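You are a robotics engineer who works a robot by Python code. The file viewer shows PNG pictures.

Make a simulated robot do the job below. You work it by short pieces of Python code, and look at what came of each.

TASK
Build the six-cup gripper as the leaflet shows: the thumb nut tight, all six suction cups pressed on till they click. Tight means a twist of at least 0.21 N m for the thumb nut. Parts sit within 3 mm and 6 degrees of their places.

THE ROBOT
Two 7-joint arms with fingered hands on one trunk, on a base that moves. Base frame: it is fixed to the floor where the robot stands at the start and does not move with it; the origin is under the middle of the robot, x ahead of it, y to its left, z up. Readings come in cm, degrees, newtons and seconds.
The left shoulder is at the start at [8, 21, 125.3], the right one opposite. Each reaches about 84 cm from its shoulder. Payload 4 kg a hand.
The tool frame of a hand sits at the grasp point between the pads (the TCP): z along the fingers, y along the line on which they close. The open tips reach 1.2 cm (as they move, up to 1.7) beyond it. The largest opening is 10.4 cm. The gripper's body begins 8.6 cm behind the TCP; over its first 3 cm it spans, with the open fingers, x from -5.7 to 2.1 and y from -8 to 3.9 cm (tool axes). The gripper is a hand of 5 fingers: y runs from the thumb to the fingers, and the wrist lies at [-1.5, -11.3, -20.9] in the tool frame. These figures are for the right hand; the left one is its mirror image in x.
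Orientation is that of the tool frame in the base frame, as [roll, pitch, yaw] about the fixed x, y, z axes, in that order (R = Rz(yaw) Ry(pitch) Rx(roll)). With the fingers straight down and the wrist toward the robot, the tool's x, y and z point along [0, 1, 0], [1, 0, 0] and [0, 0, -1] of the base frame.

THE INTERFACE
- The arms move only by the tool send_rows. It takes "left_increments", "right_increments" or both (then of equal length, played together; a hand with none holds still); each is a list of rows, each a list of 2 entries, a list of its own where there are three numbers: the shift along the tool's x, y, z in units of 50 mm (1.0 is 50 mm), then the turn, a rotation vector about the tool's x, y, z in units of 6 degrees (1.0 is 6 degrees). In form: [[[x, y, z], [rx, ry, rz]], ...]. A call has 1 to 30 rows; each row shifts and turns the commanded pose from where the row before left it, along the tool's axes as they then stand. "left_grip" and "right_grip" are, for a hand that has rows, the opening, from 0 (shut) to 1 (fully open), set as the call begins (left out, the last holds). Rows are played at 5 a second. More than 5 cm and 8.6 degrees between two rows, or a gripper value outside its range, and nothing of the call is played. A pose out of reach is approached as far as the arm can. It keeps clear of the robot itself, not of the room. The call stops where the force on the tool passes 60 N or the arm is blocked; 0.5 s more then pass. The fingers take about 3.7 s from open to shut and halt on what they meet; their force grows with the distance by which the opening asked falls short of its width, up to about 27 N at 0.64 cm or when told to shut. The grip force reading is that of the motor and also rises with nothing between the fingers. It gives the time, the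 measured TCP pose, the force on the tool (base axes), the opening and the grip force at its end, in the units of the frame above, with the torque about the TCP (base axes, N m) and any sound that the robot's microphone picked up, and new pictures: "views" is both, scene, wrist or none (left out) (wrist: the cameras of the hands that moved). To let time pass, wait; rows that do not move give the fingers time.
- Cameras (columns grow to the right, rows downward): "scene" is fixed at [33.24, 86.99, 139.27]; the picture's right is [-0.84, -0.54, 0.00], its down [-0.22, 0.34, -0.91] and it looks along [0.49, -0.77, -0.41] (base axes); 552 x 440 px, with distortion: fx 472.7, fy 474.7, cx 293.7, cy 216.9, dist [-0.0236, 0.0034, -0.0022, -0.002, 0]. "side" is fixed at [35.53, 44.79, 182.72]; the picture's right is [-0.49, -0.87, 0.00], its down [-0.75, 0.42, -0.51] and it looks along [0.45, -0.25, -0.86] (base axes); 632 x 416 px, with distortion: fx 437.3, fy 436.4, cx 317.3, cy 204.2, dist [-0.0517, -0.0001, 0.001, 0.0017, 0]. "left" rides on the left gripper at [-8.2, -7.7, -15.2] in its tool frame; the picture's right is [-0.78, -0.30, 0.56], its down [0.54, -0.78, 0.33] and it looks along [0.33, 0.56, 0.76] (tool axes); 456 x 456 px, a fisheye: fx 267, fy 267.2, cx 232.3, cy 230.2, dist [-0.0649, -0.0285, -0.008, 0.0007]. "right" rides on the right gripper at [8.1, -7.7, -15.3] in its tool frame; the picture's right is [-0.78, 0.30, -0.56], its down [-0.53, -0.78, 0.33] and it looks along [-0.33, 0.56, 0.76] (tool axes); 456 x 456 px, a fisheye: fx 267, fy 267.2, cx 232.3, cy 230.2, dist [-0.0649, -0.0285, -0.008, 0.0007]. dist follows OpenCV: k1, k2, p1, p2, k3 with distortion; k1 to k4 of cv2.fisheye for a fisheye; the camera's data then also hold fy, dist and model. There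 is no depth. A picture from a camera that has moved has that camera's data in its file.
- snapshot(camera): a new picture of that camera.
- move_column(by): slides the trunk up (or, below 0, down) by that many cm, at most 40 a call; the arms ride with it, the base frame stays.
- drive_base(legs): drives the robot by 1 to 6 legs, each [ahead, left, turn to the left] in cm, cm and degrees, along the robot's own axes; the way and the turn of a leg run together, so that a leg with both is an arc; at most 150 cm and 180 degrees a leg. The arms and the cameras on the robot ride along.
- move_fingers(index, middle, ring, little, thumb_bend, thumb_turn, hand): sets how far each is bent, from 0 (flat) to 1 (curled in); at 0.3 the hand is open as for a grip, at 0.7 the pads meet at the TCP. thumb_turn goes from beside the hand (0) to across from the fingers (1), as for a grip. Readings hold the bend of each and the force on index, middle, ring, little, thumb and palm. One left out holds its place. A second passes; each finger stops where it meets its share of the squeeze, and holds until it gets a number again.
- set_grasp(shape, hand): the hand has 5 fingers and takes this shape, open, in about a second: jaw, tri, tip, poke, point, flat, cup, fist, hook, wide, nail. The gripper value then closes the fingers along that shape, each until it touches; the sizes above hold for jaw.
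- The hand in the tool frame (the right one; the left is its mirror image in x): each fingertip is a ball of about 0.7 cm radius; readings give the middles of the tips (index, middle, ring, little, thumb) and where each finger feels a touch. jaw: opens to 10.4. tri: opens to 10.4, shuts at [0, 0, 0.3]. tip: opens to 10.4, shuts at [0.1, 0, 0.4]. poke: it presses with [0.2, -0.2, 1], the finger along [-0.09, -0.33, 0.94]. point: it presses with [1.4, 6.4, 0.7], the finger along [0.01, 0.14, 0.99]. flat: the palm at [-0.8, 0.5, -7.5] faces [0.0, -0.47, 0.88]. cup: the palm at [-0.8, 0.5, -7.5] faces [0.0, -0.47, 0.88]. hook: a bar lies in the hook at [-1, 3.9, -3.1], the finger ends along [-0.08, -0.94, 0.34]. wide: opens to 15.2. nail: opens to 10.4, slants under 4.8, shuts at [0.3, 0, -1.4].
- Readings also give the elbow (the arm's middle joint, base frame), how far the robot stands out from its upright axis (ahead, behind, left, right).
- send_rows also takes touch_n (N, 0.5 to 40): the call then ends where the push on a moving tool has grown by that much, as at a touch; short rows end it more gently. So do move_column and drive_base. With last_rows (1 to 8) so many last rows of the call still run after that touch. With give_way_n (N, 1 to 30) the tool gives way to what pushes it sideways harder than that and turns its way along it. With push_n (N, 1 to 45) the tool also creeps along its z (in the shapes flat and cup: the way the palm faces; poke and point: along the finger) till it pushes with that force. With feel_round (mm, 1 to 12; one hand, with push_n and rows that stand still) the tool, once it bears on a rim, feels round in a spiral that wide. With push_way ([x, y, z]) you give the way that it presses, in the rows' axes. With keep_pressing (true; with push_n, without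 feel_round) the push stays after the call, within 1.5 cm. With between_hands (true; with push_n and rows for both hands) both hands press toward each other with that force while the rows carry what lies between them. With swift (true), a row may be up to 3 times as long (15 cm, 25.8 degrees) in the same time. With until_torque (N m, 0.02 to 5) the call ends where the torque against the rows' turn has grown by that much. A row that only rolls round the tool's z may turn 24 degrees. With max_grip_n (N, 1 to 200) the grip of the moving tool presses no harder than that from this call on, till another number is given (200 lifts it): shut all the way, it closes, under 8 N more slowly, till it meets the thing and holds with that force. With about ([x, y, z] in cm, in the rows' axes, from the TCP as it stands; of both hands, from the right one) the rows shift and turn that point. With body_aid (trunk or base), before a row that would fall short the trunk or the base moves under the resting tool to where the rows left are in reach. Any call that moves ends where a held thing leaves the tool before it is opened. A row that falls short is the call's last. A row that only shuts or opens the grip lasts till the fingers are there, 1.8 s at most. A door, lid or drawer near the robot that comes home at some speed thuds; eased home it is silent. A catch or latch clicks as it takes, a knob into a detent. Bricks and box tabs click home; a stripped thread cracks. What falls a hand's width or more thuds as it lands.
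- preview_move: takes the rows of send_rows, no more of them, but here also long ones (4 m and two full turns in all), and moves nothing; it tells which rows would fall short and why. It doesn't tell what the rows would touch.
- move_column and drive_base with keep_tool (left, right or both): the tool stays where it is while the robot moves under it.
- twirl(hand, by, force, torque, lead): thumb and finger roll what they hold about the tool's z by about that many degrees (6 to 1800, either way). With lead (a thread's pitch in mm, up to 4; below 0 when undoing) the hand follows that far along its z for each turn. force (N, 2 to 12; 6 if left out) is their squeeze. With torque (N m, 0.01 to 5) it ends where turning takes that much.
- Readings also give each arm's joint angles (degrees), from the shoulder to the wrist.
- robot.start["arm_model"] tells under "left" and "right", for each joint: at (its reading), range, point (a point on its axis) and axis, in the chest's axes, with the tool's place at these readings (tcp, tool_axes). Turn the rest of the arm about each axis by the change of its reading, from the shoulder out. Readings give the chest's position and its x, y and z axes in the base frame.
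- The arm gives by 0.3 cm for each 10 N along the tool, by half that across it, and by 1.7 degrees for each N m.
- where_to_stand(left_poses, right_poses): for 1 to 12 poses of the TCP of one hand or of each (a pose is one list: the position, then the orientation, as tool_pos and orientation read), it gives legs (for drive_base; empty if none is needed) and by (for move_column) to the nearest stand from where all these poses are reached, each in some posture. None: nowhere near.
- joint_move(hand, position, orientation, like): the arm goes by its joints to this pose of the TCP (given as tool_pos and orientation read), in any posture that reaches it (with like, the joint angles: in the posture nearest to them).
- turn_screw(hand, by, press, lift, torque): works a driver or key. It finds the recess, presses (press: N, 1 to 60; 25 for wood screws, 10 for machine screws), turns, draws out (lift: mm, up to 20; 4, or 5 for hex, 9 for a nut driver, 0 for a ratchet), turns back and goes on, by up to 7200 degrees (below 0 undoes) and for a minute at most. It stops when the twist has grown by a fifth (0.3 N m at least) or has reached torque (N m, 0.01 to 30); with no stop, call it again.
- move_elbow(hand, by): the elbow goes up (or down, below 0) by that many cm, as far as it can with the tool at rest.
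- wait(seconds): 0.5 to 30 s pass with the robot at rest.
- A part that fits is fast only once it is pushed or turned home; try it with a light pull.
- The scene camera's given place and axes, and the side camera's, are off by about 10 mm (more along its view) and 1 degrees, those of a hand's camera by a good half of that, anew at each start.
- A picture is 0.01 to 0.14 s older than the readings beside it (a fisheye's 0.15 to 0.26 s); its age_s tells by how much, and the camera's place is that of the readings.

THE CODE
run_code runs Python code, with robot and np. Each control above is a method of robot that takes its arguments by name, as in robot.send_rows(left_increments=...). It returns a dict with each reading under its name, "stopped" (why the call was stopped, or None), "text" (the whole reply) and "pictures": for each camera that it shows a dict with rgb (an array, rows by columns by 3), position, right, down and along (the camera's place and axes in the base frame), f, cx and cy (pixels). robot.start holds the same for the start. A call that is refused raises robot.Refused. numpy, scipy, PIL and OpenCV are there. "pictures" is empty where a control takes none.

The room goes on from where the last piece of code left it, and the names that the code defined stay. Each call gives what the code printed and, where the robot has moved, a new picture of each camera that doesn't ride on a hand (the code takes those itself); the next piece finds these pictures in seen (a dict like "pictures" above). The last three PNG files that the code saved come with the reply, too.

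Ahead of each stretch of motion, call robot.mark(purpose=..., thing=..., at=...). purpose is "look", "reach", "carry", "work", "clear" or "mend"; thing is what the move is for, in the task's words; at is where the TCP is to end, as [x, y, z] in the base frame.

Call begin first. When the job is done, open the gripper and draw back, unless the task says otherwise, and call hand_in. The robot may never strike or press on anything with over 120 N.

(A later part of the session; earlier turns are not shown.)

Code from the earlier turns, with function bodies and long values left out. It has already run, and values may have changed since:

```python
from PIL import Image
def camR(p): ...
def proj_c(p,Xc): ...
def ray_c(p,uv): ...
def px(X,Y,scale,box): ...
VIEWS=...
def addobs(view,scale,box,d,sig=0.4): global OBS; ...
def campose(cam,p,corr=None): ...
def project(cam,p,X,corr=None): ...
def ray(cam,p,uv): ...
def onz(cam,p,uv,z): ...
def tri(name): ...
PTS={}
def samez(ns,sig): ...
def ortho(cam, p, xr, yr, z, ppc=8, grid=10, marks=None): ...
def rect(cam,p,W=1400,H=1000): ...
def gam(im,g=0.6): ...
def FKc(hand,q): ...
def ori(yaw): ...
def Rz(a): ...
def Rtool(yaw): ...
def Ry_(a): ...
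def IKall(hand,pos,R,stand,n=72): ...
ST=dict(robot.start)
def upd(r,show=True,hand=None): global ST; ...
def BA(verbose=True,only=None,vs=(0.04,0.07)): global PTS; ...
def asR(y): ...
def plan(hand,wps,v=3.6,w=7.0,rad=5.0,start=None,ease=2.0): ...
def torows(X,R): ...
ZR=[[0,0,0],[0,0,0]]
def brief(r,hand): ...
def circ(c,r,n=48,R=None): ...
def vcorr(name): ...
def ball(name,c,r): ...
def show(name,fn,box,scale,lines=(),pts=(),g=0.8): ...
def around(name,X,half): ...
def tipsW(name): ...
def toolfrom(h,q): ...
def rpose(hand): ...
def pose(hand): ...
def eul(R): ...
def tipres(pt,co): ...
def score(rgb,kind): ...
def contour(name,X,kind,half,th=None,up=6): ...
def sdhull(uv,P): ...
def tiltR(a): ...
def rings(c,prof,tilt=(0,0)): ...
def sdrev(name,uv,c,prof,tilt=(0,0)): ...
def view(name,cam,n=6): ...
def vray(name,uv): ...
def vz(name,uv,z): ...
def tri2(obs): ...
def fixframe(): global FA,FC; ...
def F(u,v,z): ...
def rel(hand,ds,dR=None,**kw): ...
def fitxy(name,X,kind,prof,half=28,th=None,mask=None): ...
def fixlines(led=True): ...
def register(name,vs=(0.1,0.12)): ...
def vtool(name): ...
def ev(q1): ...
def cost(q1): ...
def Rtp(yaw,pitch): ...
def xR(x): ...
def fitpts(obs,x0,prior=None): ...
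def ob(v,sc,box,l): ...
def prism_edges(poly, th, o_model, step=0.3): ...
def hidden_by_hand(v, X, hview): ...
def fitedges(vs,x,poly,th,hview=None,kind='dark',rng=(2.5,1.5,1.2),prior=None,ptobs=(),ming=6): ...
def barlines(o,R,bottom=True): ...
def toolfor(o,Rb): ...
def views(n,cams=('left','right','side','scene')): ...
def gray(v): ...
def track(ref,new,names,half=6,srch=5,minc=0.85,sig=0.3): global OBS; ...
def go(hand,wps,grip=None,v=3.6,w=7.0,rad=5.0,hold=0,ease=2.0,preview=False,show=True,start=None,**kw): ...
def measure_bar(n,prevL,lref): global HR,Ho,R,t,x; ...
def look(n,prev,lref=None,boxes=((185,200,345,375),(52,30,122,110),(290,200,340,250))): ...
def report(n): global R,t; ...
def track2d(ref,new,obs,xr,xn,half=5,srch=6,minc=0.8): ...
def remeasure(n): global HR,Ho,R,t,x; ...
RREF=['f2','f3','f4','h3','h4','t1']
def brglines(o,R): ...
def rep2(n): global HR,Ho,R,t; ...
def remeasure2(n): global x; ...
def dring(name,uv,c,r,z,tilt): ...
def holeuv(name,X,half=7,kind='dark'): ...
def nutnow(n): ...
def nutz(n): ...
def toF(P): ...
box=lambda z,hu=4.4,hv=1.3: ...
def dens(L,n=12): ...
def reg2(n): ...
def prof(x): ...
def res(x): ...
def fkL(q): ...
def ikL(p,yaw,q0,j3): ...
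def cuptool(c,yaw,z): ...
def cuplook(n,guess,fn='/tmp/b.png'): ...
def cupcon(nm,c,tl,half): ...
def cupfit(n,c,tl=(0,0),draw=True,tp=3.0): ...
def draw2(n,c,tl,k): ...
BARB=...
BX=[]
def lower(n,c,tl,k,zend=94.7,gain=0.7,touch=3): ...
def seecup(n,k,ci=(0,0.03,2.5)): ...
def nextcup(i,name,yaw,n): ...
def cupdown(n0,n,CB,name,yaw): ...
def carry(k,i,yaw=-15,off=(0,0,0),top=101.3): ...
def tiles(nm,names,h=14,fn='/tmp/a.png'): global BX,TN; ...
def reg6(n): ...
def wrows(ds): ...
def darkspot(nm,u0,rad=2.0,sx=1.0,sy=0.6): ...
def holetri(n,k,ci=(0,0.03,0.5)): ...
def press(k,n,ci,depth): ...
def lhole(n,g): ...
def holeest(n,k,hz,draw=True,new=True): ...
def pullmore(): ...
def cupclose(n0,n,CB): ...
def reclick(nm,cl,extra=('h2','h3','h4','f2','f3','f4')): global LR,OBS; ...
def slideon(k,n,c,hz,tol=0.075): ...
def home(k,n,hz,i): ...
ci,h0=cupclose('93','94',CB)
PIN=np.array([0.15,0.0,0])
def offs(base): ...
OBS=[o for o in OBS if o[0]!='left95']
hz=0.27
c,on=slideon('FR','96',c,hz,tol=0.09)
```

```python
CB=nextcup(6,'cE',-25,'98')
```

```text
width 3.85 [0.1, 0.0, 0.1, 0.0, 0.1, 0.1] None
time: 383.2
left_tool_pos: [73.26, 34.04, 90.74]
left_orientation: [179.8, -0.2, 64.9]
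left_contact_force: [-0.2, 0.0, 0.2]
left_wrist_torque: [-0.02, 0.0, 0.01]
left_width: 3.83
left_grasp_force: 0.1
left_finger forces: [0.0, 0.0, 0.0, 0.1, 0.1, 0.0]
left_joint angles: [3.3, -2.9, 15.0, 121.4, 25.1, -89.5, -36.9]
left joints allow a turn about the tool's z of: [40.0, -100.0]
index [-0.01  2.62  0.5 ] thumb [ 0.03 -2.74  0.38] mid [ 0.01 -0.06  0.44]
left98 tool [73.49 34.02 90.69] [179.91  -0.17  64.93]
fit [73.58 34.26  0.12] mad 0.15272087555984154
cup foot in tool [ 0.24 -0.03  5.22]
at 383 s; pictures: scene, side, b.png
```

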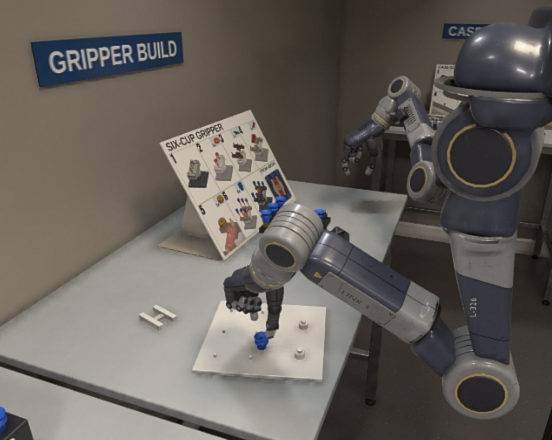

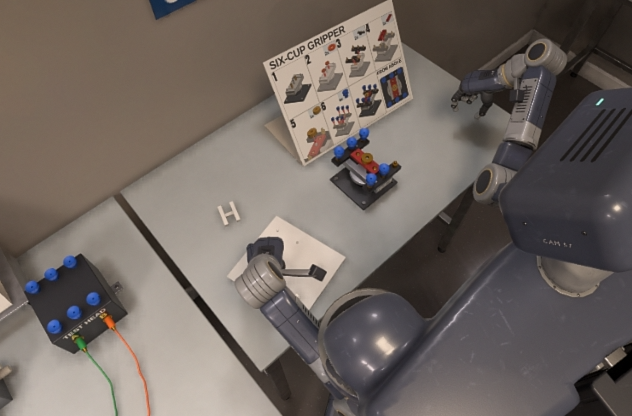

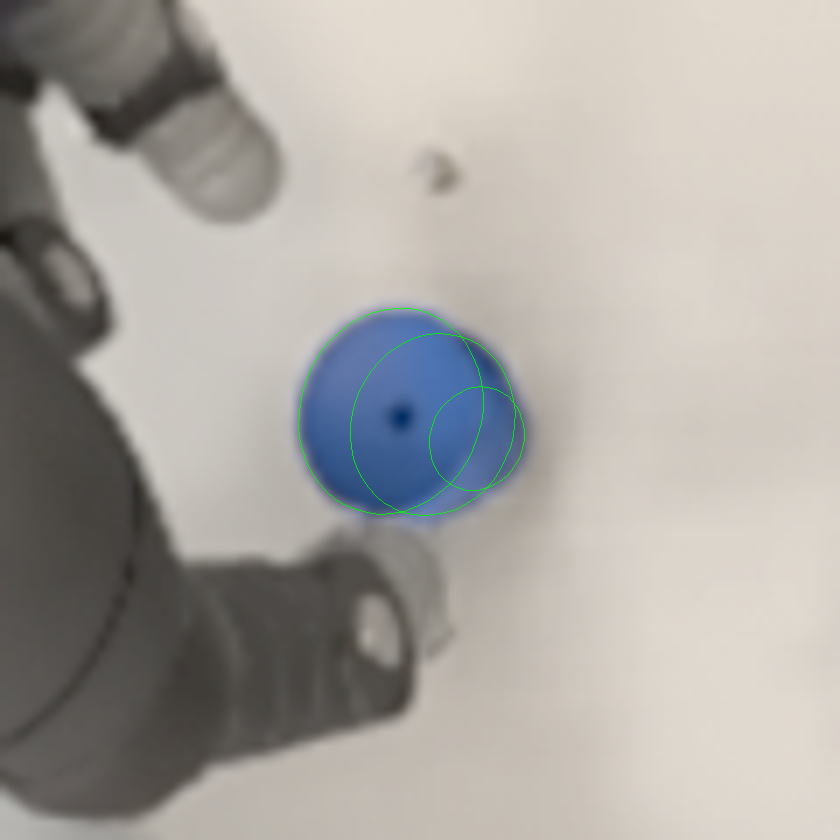

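```python
def cupclose(n0,n,CB):
    t,R=vtool('left'+n0); ci=R.T@(CB-t); dx=ci[0]-0.12
    d=[0.6*dx/5 if abs(dx)>0.2 else 0,0,0]
    r=upd(robot.send_rows(left_increments=[[d,[0,0,0]]]+[ZR]*4,left_grip=0.0,max_grip_n=18),False); brief(r,'left')
    c=cuplook(n,CB); t,R=vtool('left'+n); return R.T@(c-t),lhole(n,c+[0,0,1.97])
CB=cupdown('98','99',CB,'cE',-25)
ci,h0=cupclose('99','100',CB); hz=ci[2]-2.1
if min(ST['left_finger forces'][0],ST['left_finger forces'][4])>8 and abs(ci[0]-0.15)<0.35:
    r=carry('NR',6,off=offs((0.3,0.2,-0.2))); LR='left89'
    print('hole px on tray',h0); c=holeest('101','NR',hz)
    tiles('left101',['xNR','nb1','h3','f3','h4','f4','h2','f2'],fn='/tmp/c.png')
```

```text
time: 384.9
left_tool_pos: [73.25, 34.03, 87.95]
left_orientation: [-179.8, 0.3, 64.9]
left_contact_force: [0.3, -0.1, 0.6]
left_wrist_torque: [0.02, 0.02, 0.0]
left_width: 3.83
left_grasp_force: 0.0
left_finger forces: [0.0, 0.0, 0.0, 0.1, 0.0, 0.0]
left_joint angles: [3.3, -5.6, 14.8, 117.7, 25.8, -84.1, -38.9]
left joints allow a turn about the tool's z of: [50.0, -100.0]
index [-0.01  2.62  0.5 ] thumb [ 0.03 -2.74  0.38] mid [ 0.01 -0.06  0.44]
left99 tool [73.45 34.12 87.91] [-179.83    0.31   65.04]
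fit [73.44 34.2   0.07] mad 0.1846235542140583
cup foot in tool [ 0.08 -0.03  2.44]
time: 387.2
left_tool_pos: [73.25, 34.05, 87.97]
left_orientation: [-179.8, 0.1, 65.1]
left_contact_force: [0.0, 0.2, -0.3]
left_mean force: [0.31, 0.0, -0.11]
left_wrist_torque: [-0.01, 0.0, -0.01]
left_width: 1.85
left_grasp_force: 18.0
left_finger forces: [16.1, 0.0, 0.0, 0.0, 16.1, 0.1]
left_touch: [[-0.01, 1.1, 0.37], -, -, -, [0.03, -1.18, 0.29]]
left_joint angles: [3.3, -5.6, 14.8, 117.8, 25.8, -84.1, -38.9]
left joints allow a turn about the tool's z of: [50.0, -100.0]
index [-0.01  1.53  0.4 ] thumb [ 0.02 -1.69  0.34] mid [ 0.01 -0.08  0.37]
left100 tool [73.43 34.15 87.93] [-179.83    0.27   65.06]
fit [73.57 34.26  0.32] mad 0.13444788439663452
cup foot in tool [0.17 0.08 2.46]
time: 391.5
left_tool_pos: [82.66, -3.84, 98.26]
left_orientation: [179.9, -0.3, 74.9]
left_contact_force: [0.3, -0.3, 0.2]
left_mean force: [0.15, 0.19, 0.13]
left_wrist_torque: [0.0, 0.04, 0.02]
left_width: 1.88
left_grasp_force: 18.4
left_finger forces: [16.3, 0.0, 0.1, 0.0, 16.5, 0.0]
left_touch: [[-0.09, 1.17, 0.36], -, -, -, [-0.02, -1.21, 0.28]]
left_joint angles: [-40.3, 43.6, -12.7, 78.2, -12.7, -90.4, 33.2]
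left joints allow a turn about the tool's z of: [130.0, -90.0]
index [-0.01  1.53  0.4 ] thumb [ 0.02 -1.69  0.34] mid [ 0.01 -0.08  0.37]
hole px on tray [237.69 280.69]
left101 tool [82.65 -3.73 98.23] [179.9   -0.23  75.07]
right101 tool [ 85.81 -28.1   97.88] [179.95   0.01 125.19]
register right101 [-0.19 -0.01  0.04] [0.01 0.13 0.06] res {'f2': 0.3, 'f3': 0.3, 'f4': 0.2, 'h4': 0.2}
register left101 [-0.34 -0.17 -0.13] [ 0.07 -0.35 -0.12] res {'h3': 1.5, 'h4': 0.8, 'f2': 0.3, 'f3': 0.1, 'f4': 0.4, 'nb1': 4.9, 'lab1': 1.8, 'lab2': 0.5}
res [0.48, 1.44]
101 >>> hole px [238.19 280.44] foot-barb [-0.12 -0.04  1.29] stereo [-0.05 -0.02  1.25] hz 0.39
at 392 s; pictures: scene, side, b.png, a.png, c.png
```

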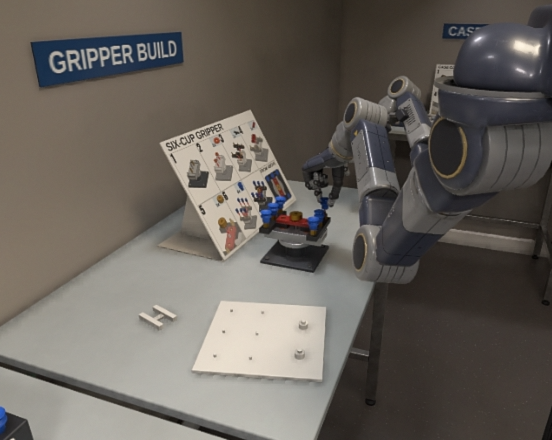

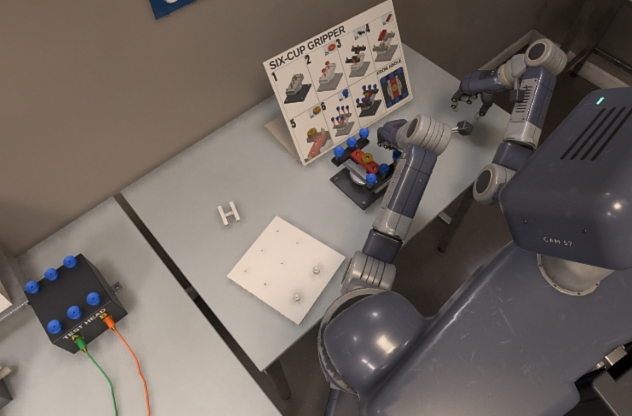

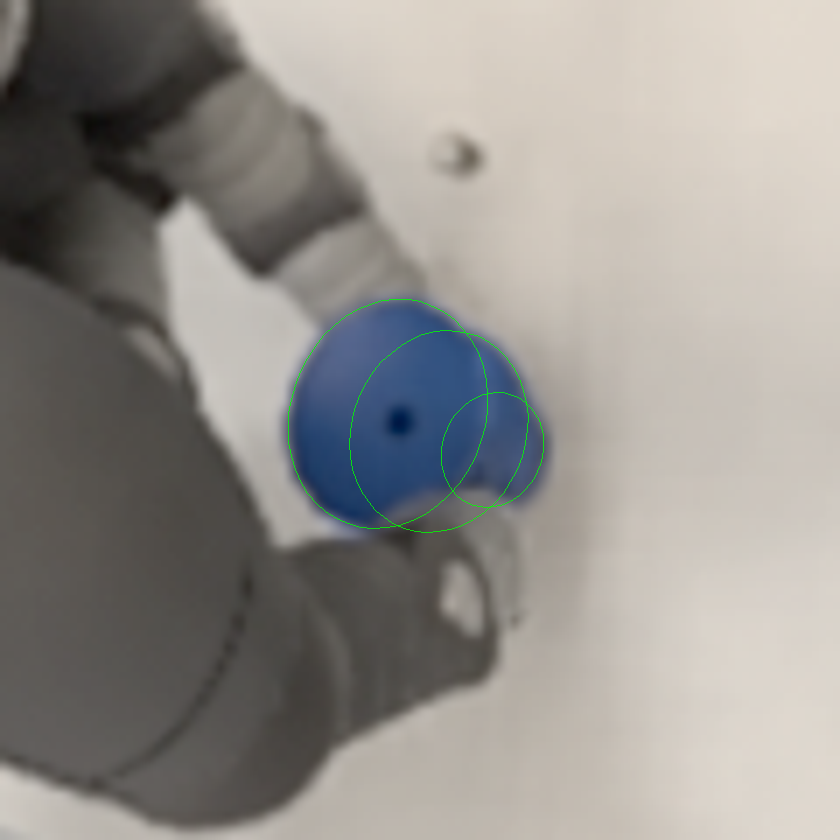

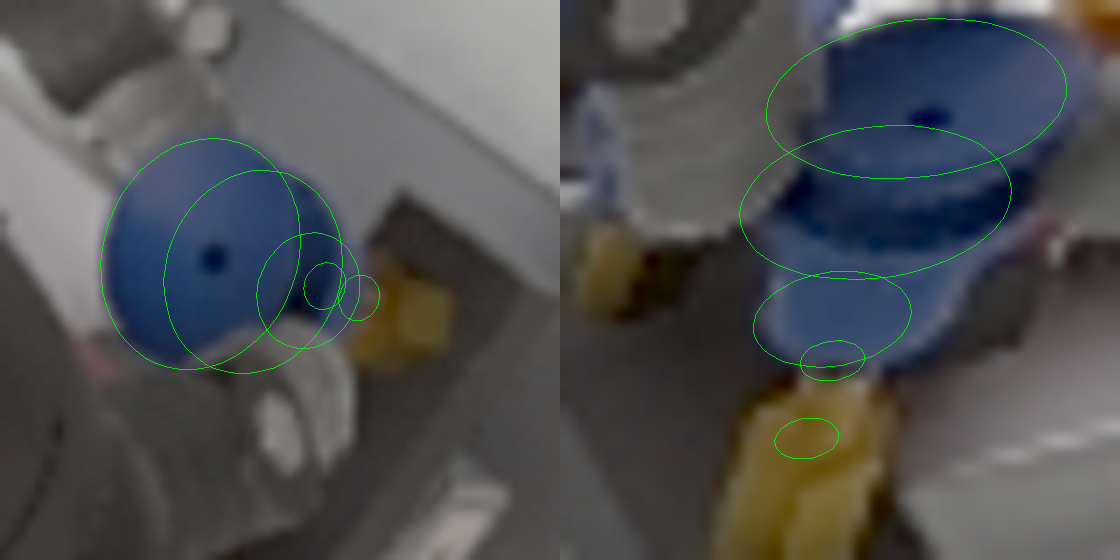

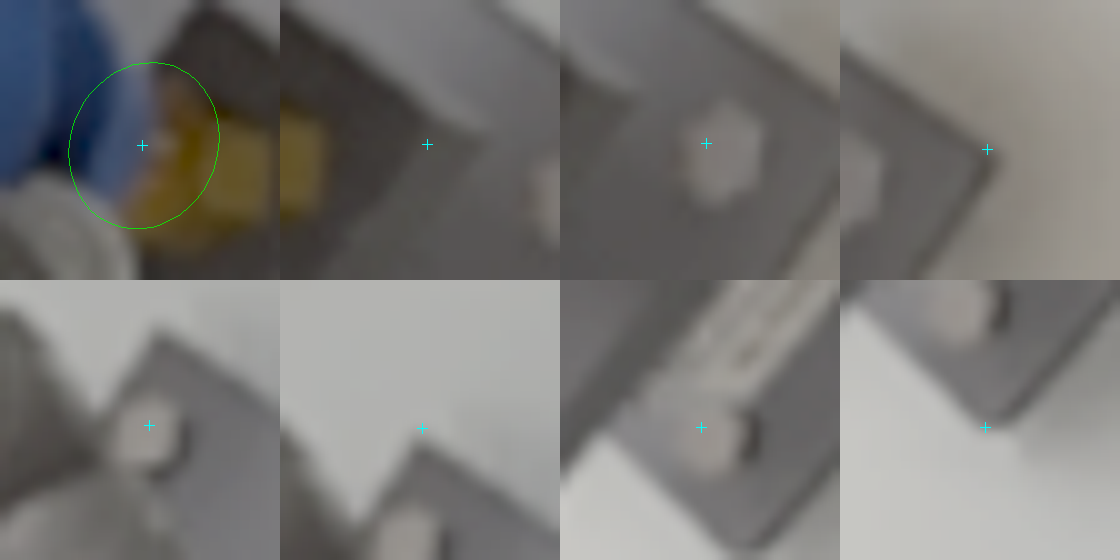

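```python
W=Image.new('RGB',(1260,420)); B3=[]
for i,nm in enumerate(['left72','left89','left101']):
    b=around(nm,F(-5.6,-5.0,93.3),26); B3.append(b); W.paste(show(nm,None,b,8,g=0.45),(420*i,0))
W.save('/tmp/a.png')
W=Image.new('RGB',(1200,600))
for i,nm in enumerate(['right85h','right101']):
    W.paste(show(nm,None,(66,62,116,112),12,g=0.55,lines=rings(BARB['NR'],[(0.72,0),(0.72,-1.2)])),(600*i,0))
W.save('/tmp/b.png')
```

```text
at 392 s; pictures: a.png, b.png
```

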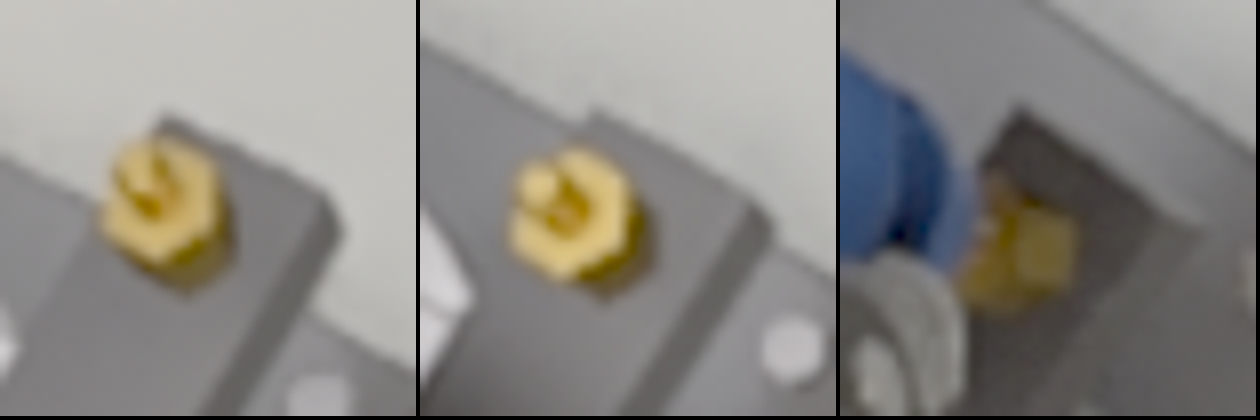

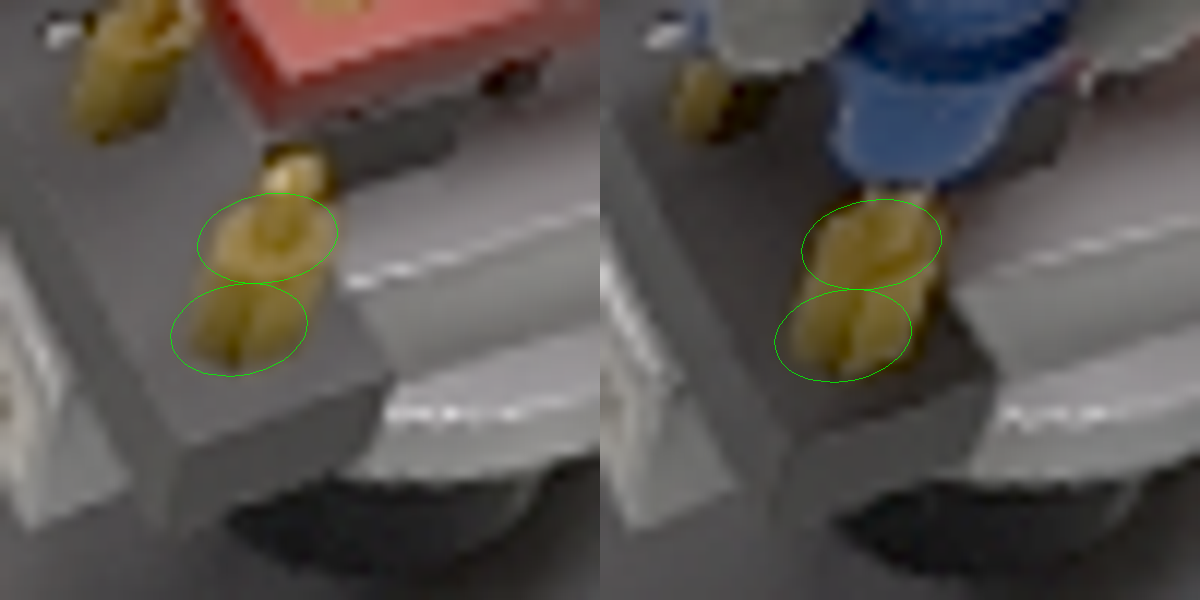

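```python
cl=[[(168,107),(325,195)],[(175,105),(332,200)],[(180,100),(320,205)]]
for j,k in enumerate(['nb2','nb1']):
    P=[np.ravel(vz(nm,np.array(px(*cl[i][j],8,B3[i]))[None],93.35)) for i,nm in enumerate(['left72','left89'])]; print(k,toF(P[0]),toF(P[1])); PTS[k]=np.mean(P,0)
OBS=[o if o[0]!='left101' else (o[0],o[1],o[2],0.8) for o in OBS if o[0]!='left101' or o[1][0] in 'hf']
for j,k in enumerate(['nb2','nb1']): OBS.append(('left101',k,np.array(px(*cl[2][j],8,B3[2])),0.3))
register('left101',(0.2,0.15))
OBS=[o for o in OBS if o[0]!='left101']
for k in ['nb1','nb2','h2','h3','h4','f2','f3','f4','lab1']: OBS.append(('left101',k,project(*VIEWS['left101'],PTS[k],vcorr('left101'))[0],0.4))
LR='left101'
RL=[]
for i,(a,b,z) in enumerate([(385,400,92.5),(35,520,90),(350,285,92),(230,520,87),(345,470,91),(520,490,88)]):
    uv=np.array(px(a,b,12,(66,62))); PTS['q%d'%i]=np.ravel(vz('right85h',uv[None],z)); OBS.append(('right85h','q%d'%i,uv,0.3)); RL.append('q%d'%i)
def reg6(n):
    views(n,('left','right'))
    track('right85h','right'+n,RL+RREF,srch=3,minc=0.85); register('right'+n,(0.3,0.3))
    track(LR,'left'+n,[o[1] for o in OBS if o[0]==LR],half=8,srch=6,minc=0.8); register('left'+n,(0.2,0.15))
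c=holeest('102','NR',hz)
```

```text
nb2 [-4.46 -5.89 93.35] [-4.45 -5.83 93.35]
nb1 [-6.78 -5.76 93.35] [-6.81 -5.79 93.35]
register left101 [-0.29 -0.17  0.01] [ 0.   -0.09 -0.01] res {'h3': 1.8, 'h4': 1.3, 'f2': 0.2, 'f3': 0.5, 'f4': 0.6, 'nb2': 0.8, 'nb1': 1.0}
left102 tool [82.65 -3.73 98.23] [179.9   -0.23  75.07]
right102 tool [ 85.81 -28.1   97.88] [179.95   0.01 125.19]
register right102 [-0.24  0.   -0.06] [0.09 0.22 0.09] res {'f2': 0.2, 'f3': 0.2, 'f4': 0.4, 'h4': 0.4, 'q0': 0.1, 'q1': 0.2, 'q3': 0.2, 'q4': 0.3, 'q5': 0.1}
register left102 [-0.27 -0.15  0.03] [-0.01 -0.03 -0.02] res {'nb1': 0.1, 'nb2': 0.1, 'h2': 0.0, 'h3': 0.0, 'h4': 0.1, 'f2': 0.0, 'f3': 0.0, 'f4': 0.1, 'lab1': 0.1}
res [0.32, 0.96]
102 >>> hole px [238.06 280.44] foot-barb [-0.11 -0.07  1.38] stereo [-0.   -0.02  1.25] hz 0.49
at 392 s; pictures: a.png
```

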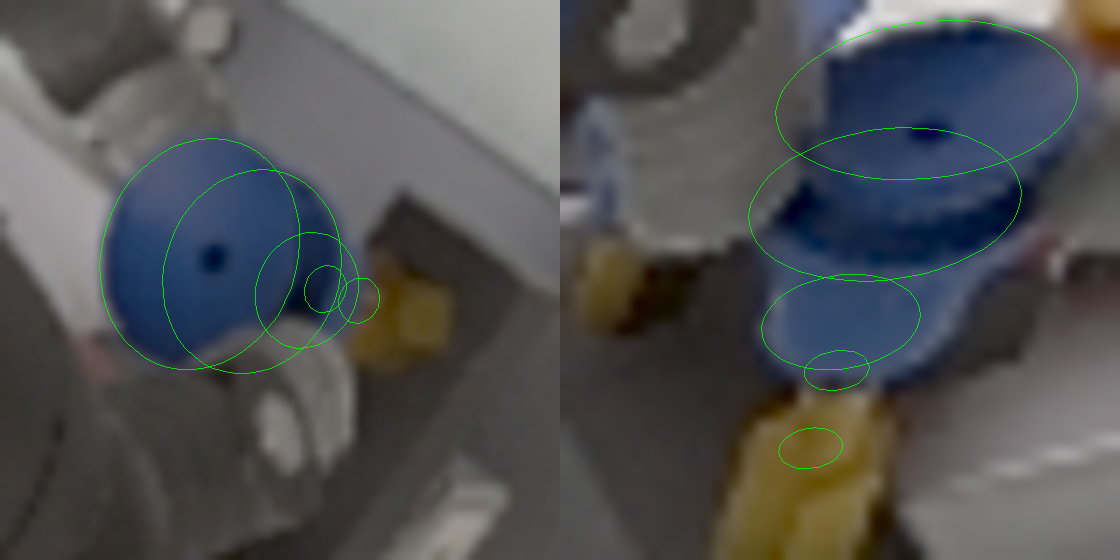

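```python
hz=0.47; c=holeest('102','NR',hz,new=False); AIM=np.array([0.02,0.0,0])
c,on=slideon('NR','103',c,hz,tol=0.09)
if on: print(home('NR','104',hz,6))
```

```text
res [0.32, 0.96]
102 >>> hole px [238.06 280.44] foot-barb [-0.05 -0.03  1.27] stereo [-0.   -0.02  1.25] hz 0.49
time: 393.9
left_tool_pos: [82.73, -3.83, 97.06]
left_orientation: [179.9, -0.2, 74.9]
left_contact_force: [1.1, -1.2, -0.3]
left_wrist_torque: [-0.03, -0.06, 0.02]
left_width: 1.91
left_grasp_force: 18.3
left_finger forces: [17.6, 0.1, 0.0, 0.0, 15.9, 0.0]
left_touch: [[-0.13, 1.21, 0.38], -, -, -, [-0.06, -1.19, 0.17]]
left_joint angles: [-40.2, 42.1, -12.9, 77.9, -13.0, -88.7, 33.7]
left joints allow a turn about the tool's z of: [130.0, -90.0]
stopped in row 9 (left hand): the force on the tool changed by as much as was asked; the commanded pose now lies on the row's line, as far along as the tool got
index [-0.05  1.61  0.44] thumb [ 0.01 -1.7   0.22] mid [-0.02 -0.04  0.33]
left103z tool [82.63 -3.72 97.03] [179.89  -0.28  75.08]
right103z tool [ 85.82 -28.09  97.86] [179.97  -0.   125.2 ]
register right103z [-0.18 -0.09  0.  ] [0.06 0.11 0.1 ] res {'f2': 0.3, 'f3': 0.2, 'f4': 0.3, 'h4': 0.3, 'q0': 0.1, 'q1': 0.1, 'q3': 0.3, 'q4': 0.0, 'q5': 0.1}
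register left103z [-0.25 -0.2   0.03] [-0.21 -0.12 -0.21] res {'nb1': 0.4, 'nb2': 0.4, 'h2': 0.9, 'h3': 0.8, 'h4': 1.1, 'f2': 0.8, 'f3': 0.1, 'f4': 0.4}
res [0.41, 1.19]
103z >>> hole px [237.81 280.31] foot-barb [-0.06  0.    0.07] stereo [ 0.02  0.04 -0.  ] hz 0.55
time: 395.4
left_tool_pos: [82.71, -3.87, 96.77]
left_orientation: [179.2, 0.1, 75.0]
left_contact_force: [0.0, 0.7, 16.1]
left_mean force: [0.11, 0.79, 12.13]
left_wrist_torque: [-0.01, 0.01, 0.04]
left_width: 1.98
left_grasp_force: 18.1
left_finger forces: [18.3, 0.0, 0.1, 0.0, 18.9, 0.0]
left_touch: [[-0.11, 1.24, 0.4], -, -, -, [0.11, -1.14, 0.27]]
left_joint angles: [-40.1, 41.5, -12.9, 77.7, -13.2, -87.3, 34.1]
left joints allow a turn about the tool's z of: [130.0, -90.0]
heard: snap
index [-0.05  1.61  0.44] thumb [ 0.01 -1.7   0.22] mid [-0.02 -0.04  0.33]
time: 396.7
left_tool_pos: [82.66, -3.89, 97.04]
left_orientation: [-179.9, -0.2, 74.9]
left_contact_force: [3.3, -1.1, -3.5]
left_mean force: [1.8, -1.26, -3.34]
left_wrist_torque: [-0.02, -0.06, 0.01]
left_width: 1.97
left_grasp_force: 17.8
left_finger forces: [17.2, 0.0, 0.1, 0.1, 14.3, 0.0]
left_touch: [[-0.17, 1.19, 0.46], -, -, -, [-0.01, -1.14, 0.2]]
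left_joint angles: [-40.1, 42.1, -12.8, 77.8, -12.9, -88.8, 33.7]
left joints allow a turn about the tool's z of: [130.0, -90.0]
index [-0.05  1.61  0.44] thumb [ 0.01 -1.7   0.22] mid [-0.02 -0.04  0.33]
left104h tool [82.55 -3.87 96.93] [-179.94   -0.1    75.14]
right104h tool [ 85.84 -28.1   97.89] [179.97   0.   125.2 ]
register right104h [-0.17 -0.08 -0.04] [0.08 0.13 0.08] res {'f2': 0.3, 'f3': 0.1, 'f4': 0.4, 'h4': 0.3, 'q0': 0.0, 'q1': 0.2, 'q3': 0.5, 'q4': 0.0, 'q5': 0.1}
register left104h [-0.13 -0.06  0.02] [-0.15 -0.07 -0.  ] res {'nb1': 0.5, 'nb2': 0.5, 'h2': 0.3, 'h3': 1.0, 'f2': 0.6, 'f3': 0.2, 'f4': 0.8, 'lab1': 0.4}
res [0.39, 1.13]
104h >>> hole px [237.94 280.19] foot-barb [-0.02 -0.03 -0.04] stereo [ 0.05 -0.01 -0.1 ] hz 0.53
True
at 397 s; pictures: scene, side, a.png
```

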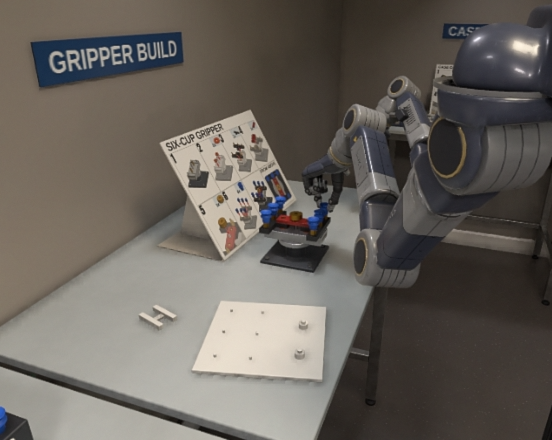

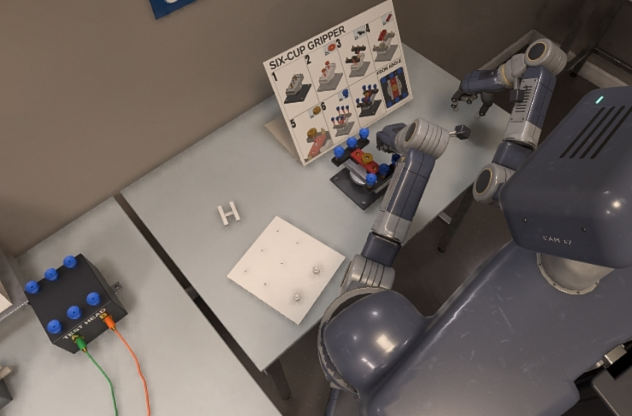

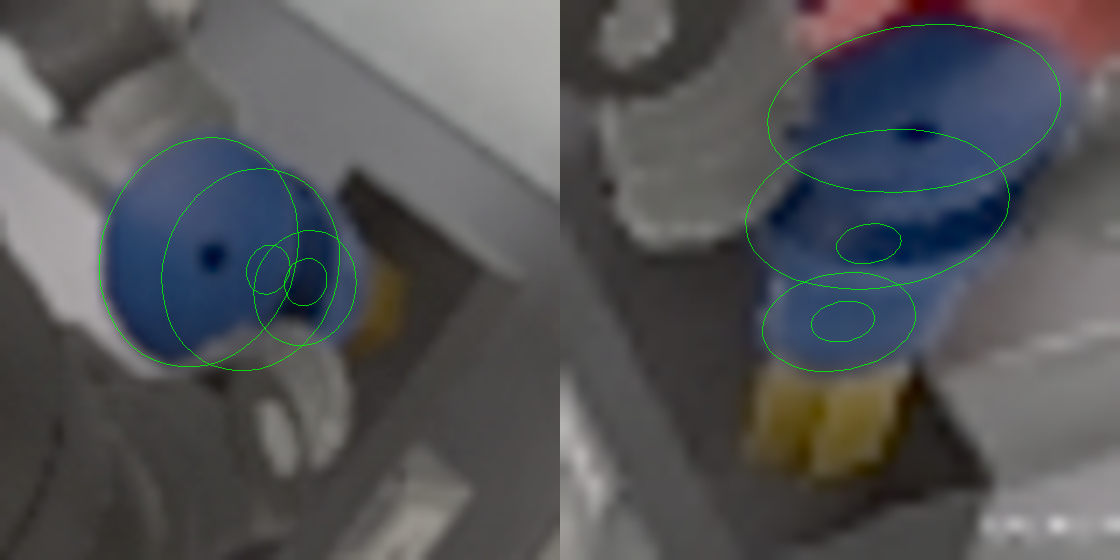

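```python
robot.mark(purpose='clear',thing='suction cup 6',at=[82,23,103])
r=upd(robot.send_rows(left_increments=[ZR]*2,left_grip=0.38),False); print(ST['left_width'],ST['left_finger forces'],r.get('heard'))
assert ST['left_width']>3.3
t,R=pose('left')
wps=[(np.r_[t[:2],103.0],None),((82,23,103.5),-20)]
go('left',wps,preview=True)
r=go('left',wps,rad=3.5,v=3.3,ease=3,hold=1,grip=0.5)
views('105')
track('right85h','right105',RL+RREF,srch=3,minc=0.85); register('right105',(0.3,0.3))
show('right105','/tmp/a.png',(42,5,192,125),6.5,g=0.7,lines=[circ(BARB[k]+[0,0,2.32],1.24,49) for k in BARB])
show('left105','/tmp/b.png',around('left105',F(0,0,94),80),6,g=0.7)
W=Image.new('RGB',(1200,800))
for i,nm in enumerate(['left58','left70','left81','left87','left93','left99']):
    W.paste(show(nm,None,around(nm,F(0,0,94.5),20),10,g=0.6),(400*(i%3),400*(i//3)))
W.save('/tmp/c.png')
```

```text
3.98 [0.0, 0.0, 0.0, 0.0, 0.1, 0.0] None
11 rows; every row is in reach
time: 401.5
left_tool_pos: [81.89, 22.83, 103.62]
left_orientation: [179.6, 0.0, 70.1]
left_contact_force: [-0.2, -0.2, -0.4]
left_wrist_torque: [-0.01, 0.0, 0.0]
left_width: 4.97
left_grasp_force: 0.1
left_finger forces: [0.1, 0.0, 0.0, 0.0, 0.1, 0.0]
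left_joint angles: [-10.2, 30.9, 0.9, 114.8, 6.4, -108.6, -6.5]
left joints allow a turn about the tool's z of: [200.0, -200.0]
index [-0.05  3.33  0.43] thumb [ 0.05 -3.36  0.31] mid [ 0.   -0.01  0.37]
left105 tool [ 81.78  22.96 103.59] [179.6    0.1   70.28]
right105 tool [ 85.84 -28.05  97.89] [179.99   0.08 125.24]
register right105 [-0.1  -0.06  0.03] [ 0.09  0.05 -0.03] res {'f2': 0.2, 'f3': 0.0, 'f4': 0.3, 'h4': 0.2, 't1': 0.1, 'q0': 0.1, 'q1': 0.1, 'q3': 0.2, 'q4': 0.1, 'q5': 0.2}
at 402 s; pictures: scene, side, a.png, b.png, c.png
```

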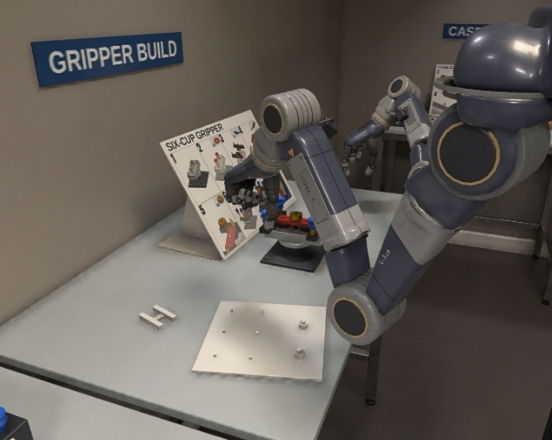

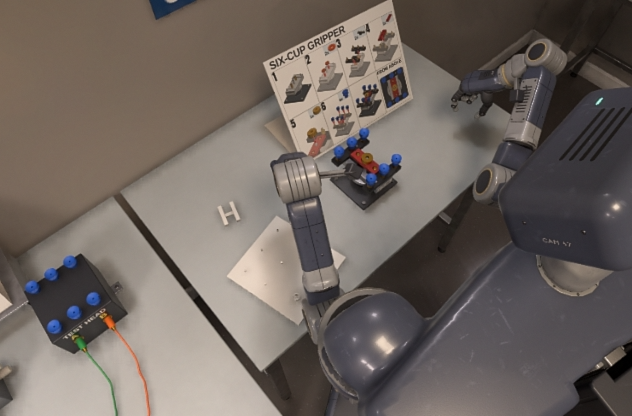

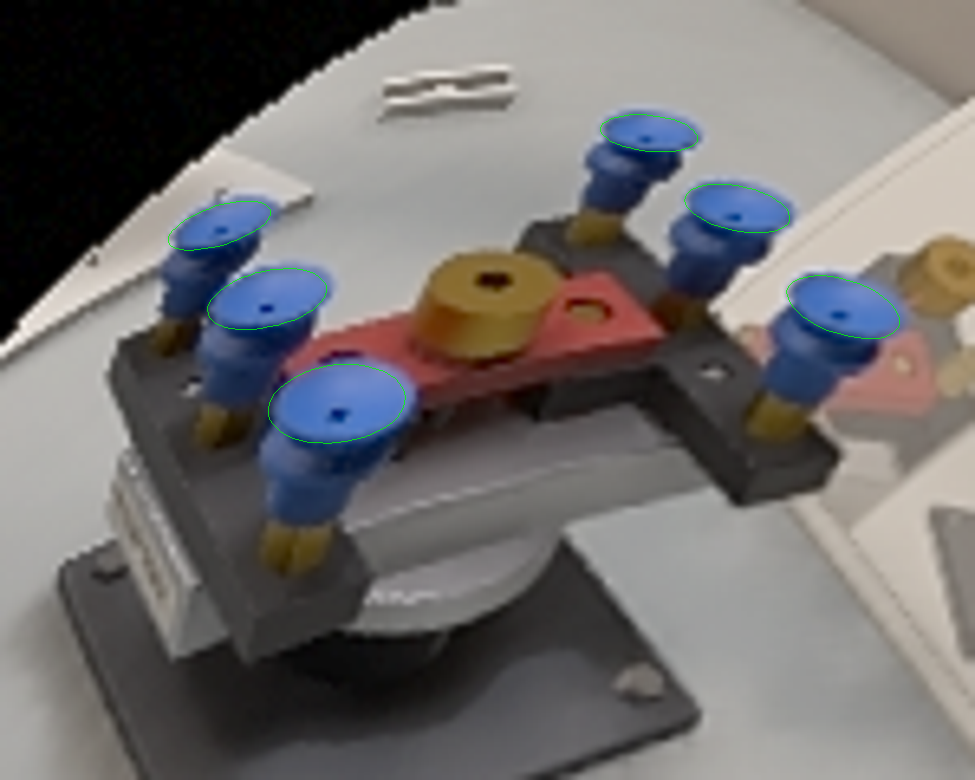

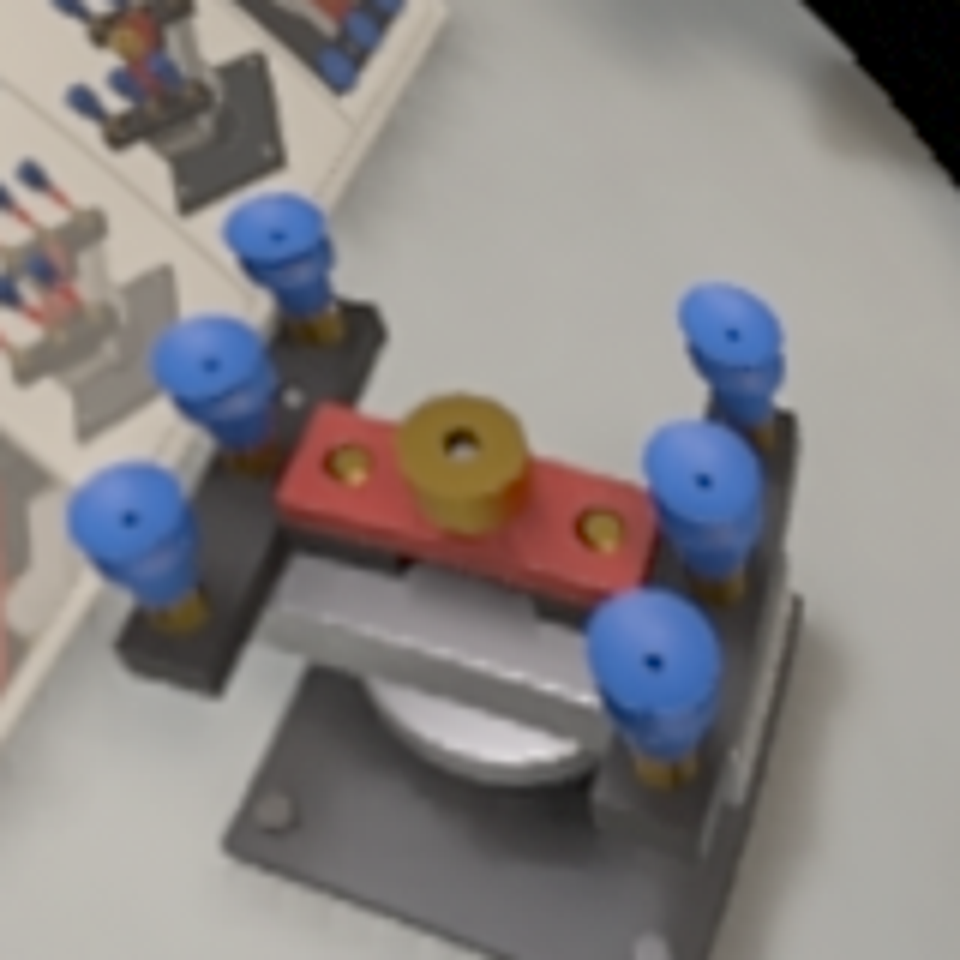

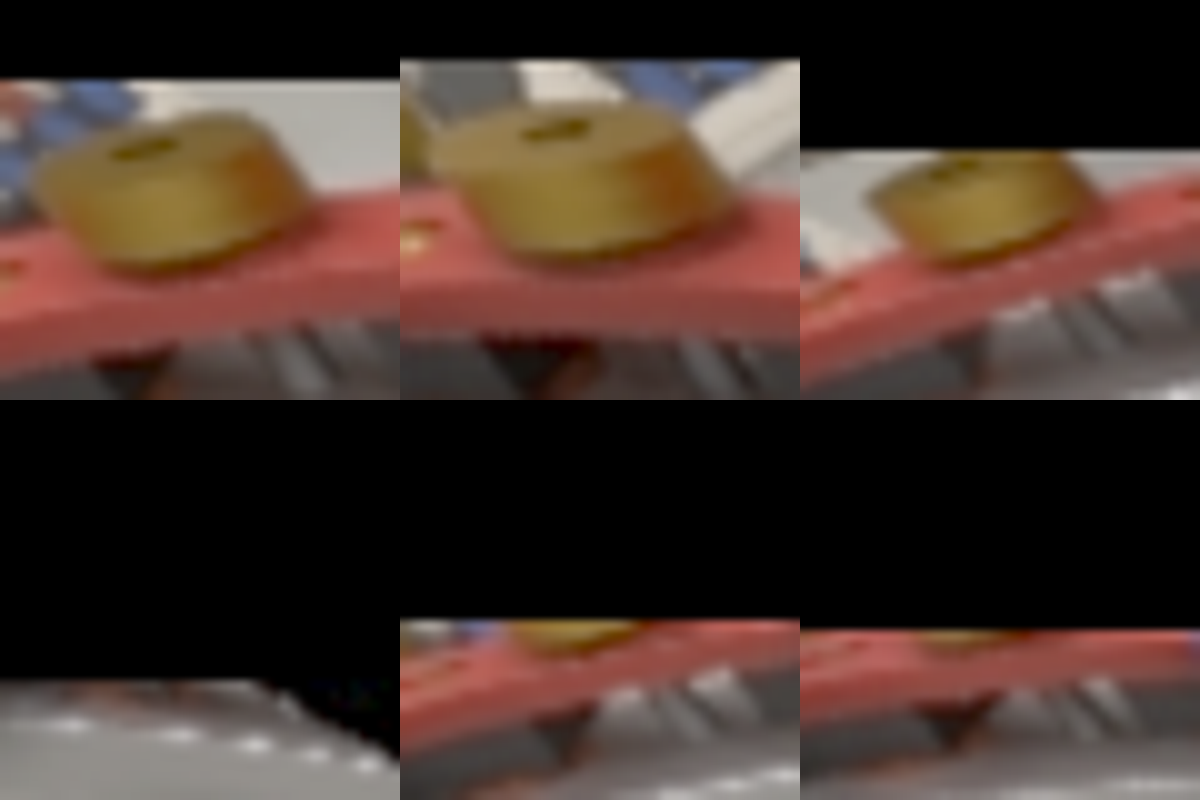

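```python
P=np.array([116.2,22.3,85.0]); W=Image.new('RGB',(1200,800))
for i,nm in enumerate(['scene105','side105','scene38','side38']):
    W.paste(show(nm,None,around(nm,P,15),10,g=0.6),(300*i,0))
for i,(nm,b) in enumerate([('left72',(138,136,178,176)),('left57',(172,60,212,100)),('left60',(178,158,218,198))]):
    W.paste(show(nm,None,b,10,g=0.8),(400*i,350))
W.save('/tmp/a.png')
W=Image.new('RGB',(1200,500))
for i,nm in enumerate(['left58','left70']):
    b=around(nm,F(0,0,94.5),19); b=(b[0],max(0,b[1]),b[2],b[3]-6); a=VIEWS[nm][1]['rgb'][b[1]:b[3],b[0]:b[2]].astype(float)
    W.paste(Image.fromarray(np.clip(a/a.max(2,keepdims=True)**0.7*60,0,255).astype(np.uint8)).resize((a.shape[1]*15,a.shape[0]*15),Image.BICUBIC),(600*i,0))
W.save('/tmp/b.png')
show('left45','/tmp/c.png',(130,330,200,400),12,g=0.8)
```

```text
at 402 s; pictures: a.png, b.png, c.png
```

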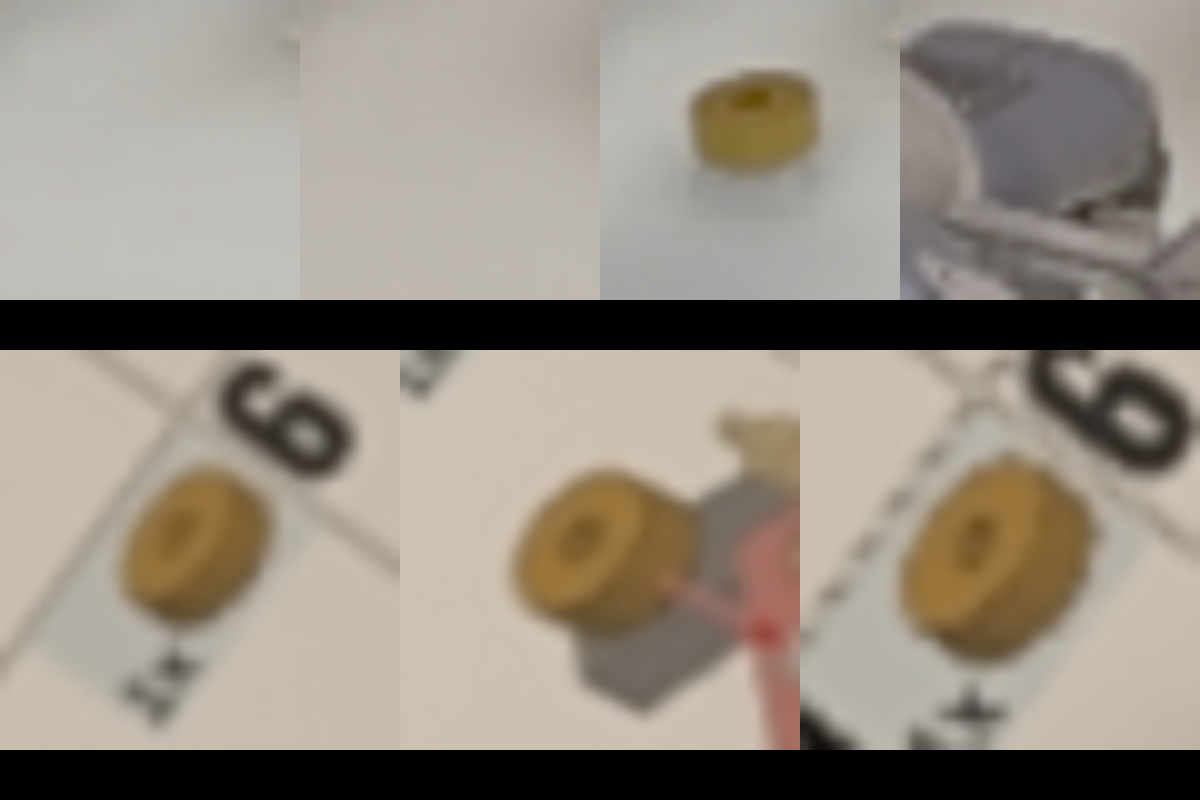

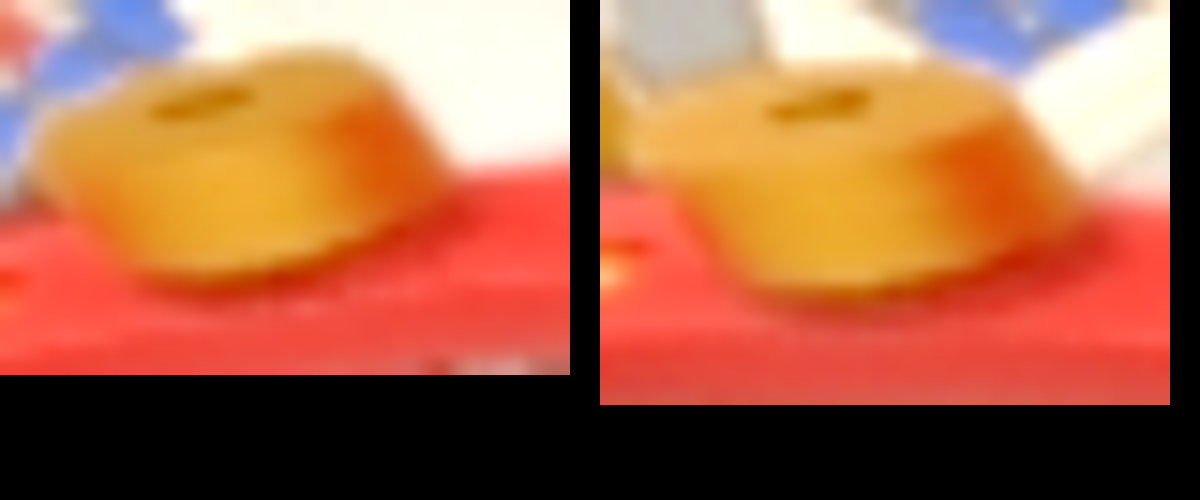

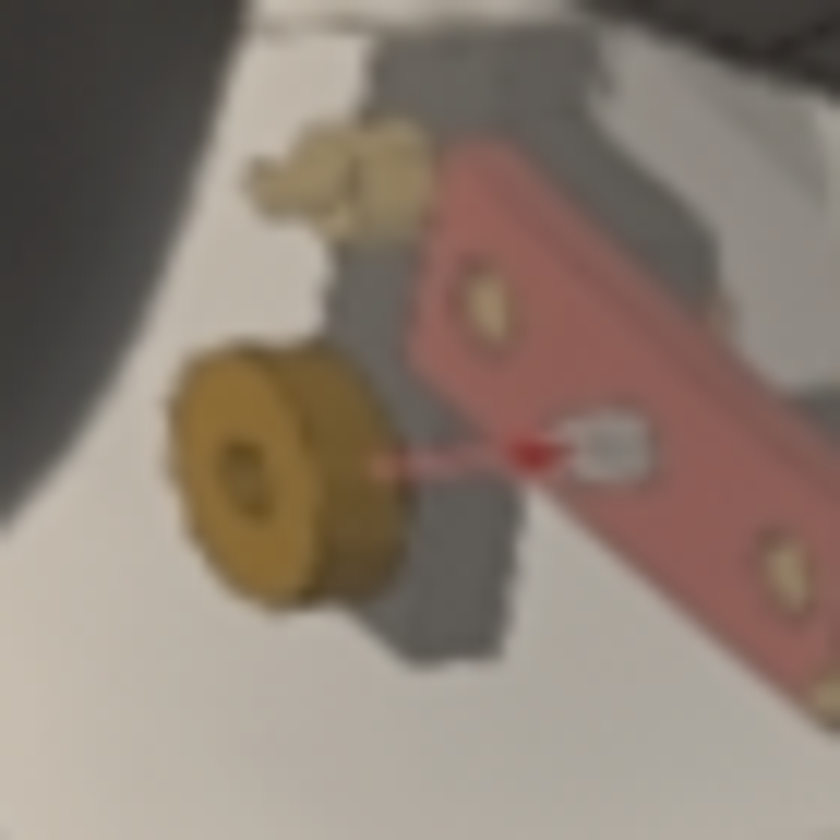

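```python
W=Image.new('RGB',(1200,900))
for i,nm in enumerate(['side0','side105']): W.paste(show(nm,None,(0,0,440,360),1.36,g=0.9),(600*i,0))
for i,nm in enumerate(['scene0','scene105']): W.paste(show(nm,None,(0,100,410,390),1.42,g=0.9),(600*i,490))
W.save('/tmp/a.png')
```

```text
at 402 s; pictures: a.png
```

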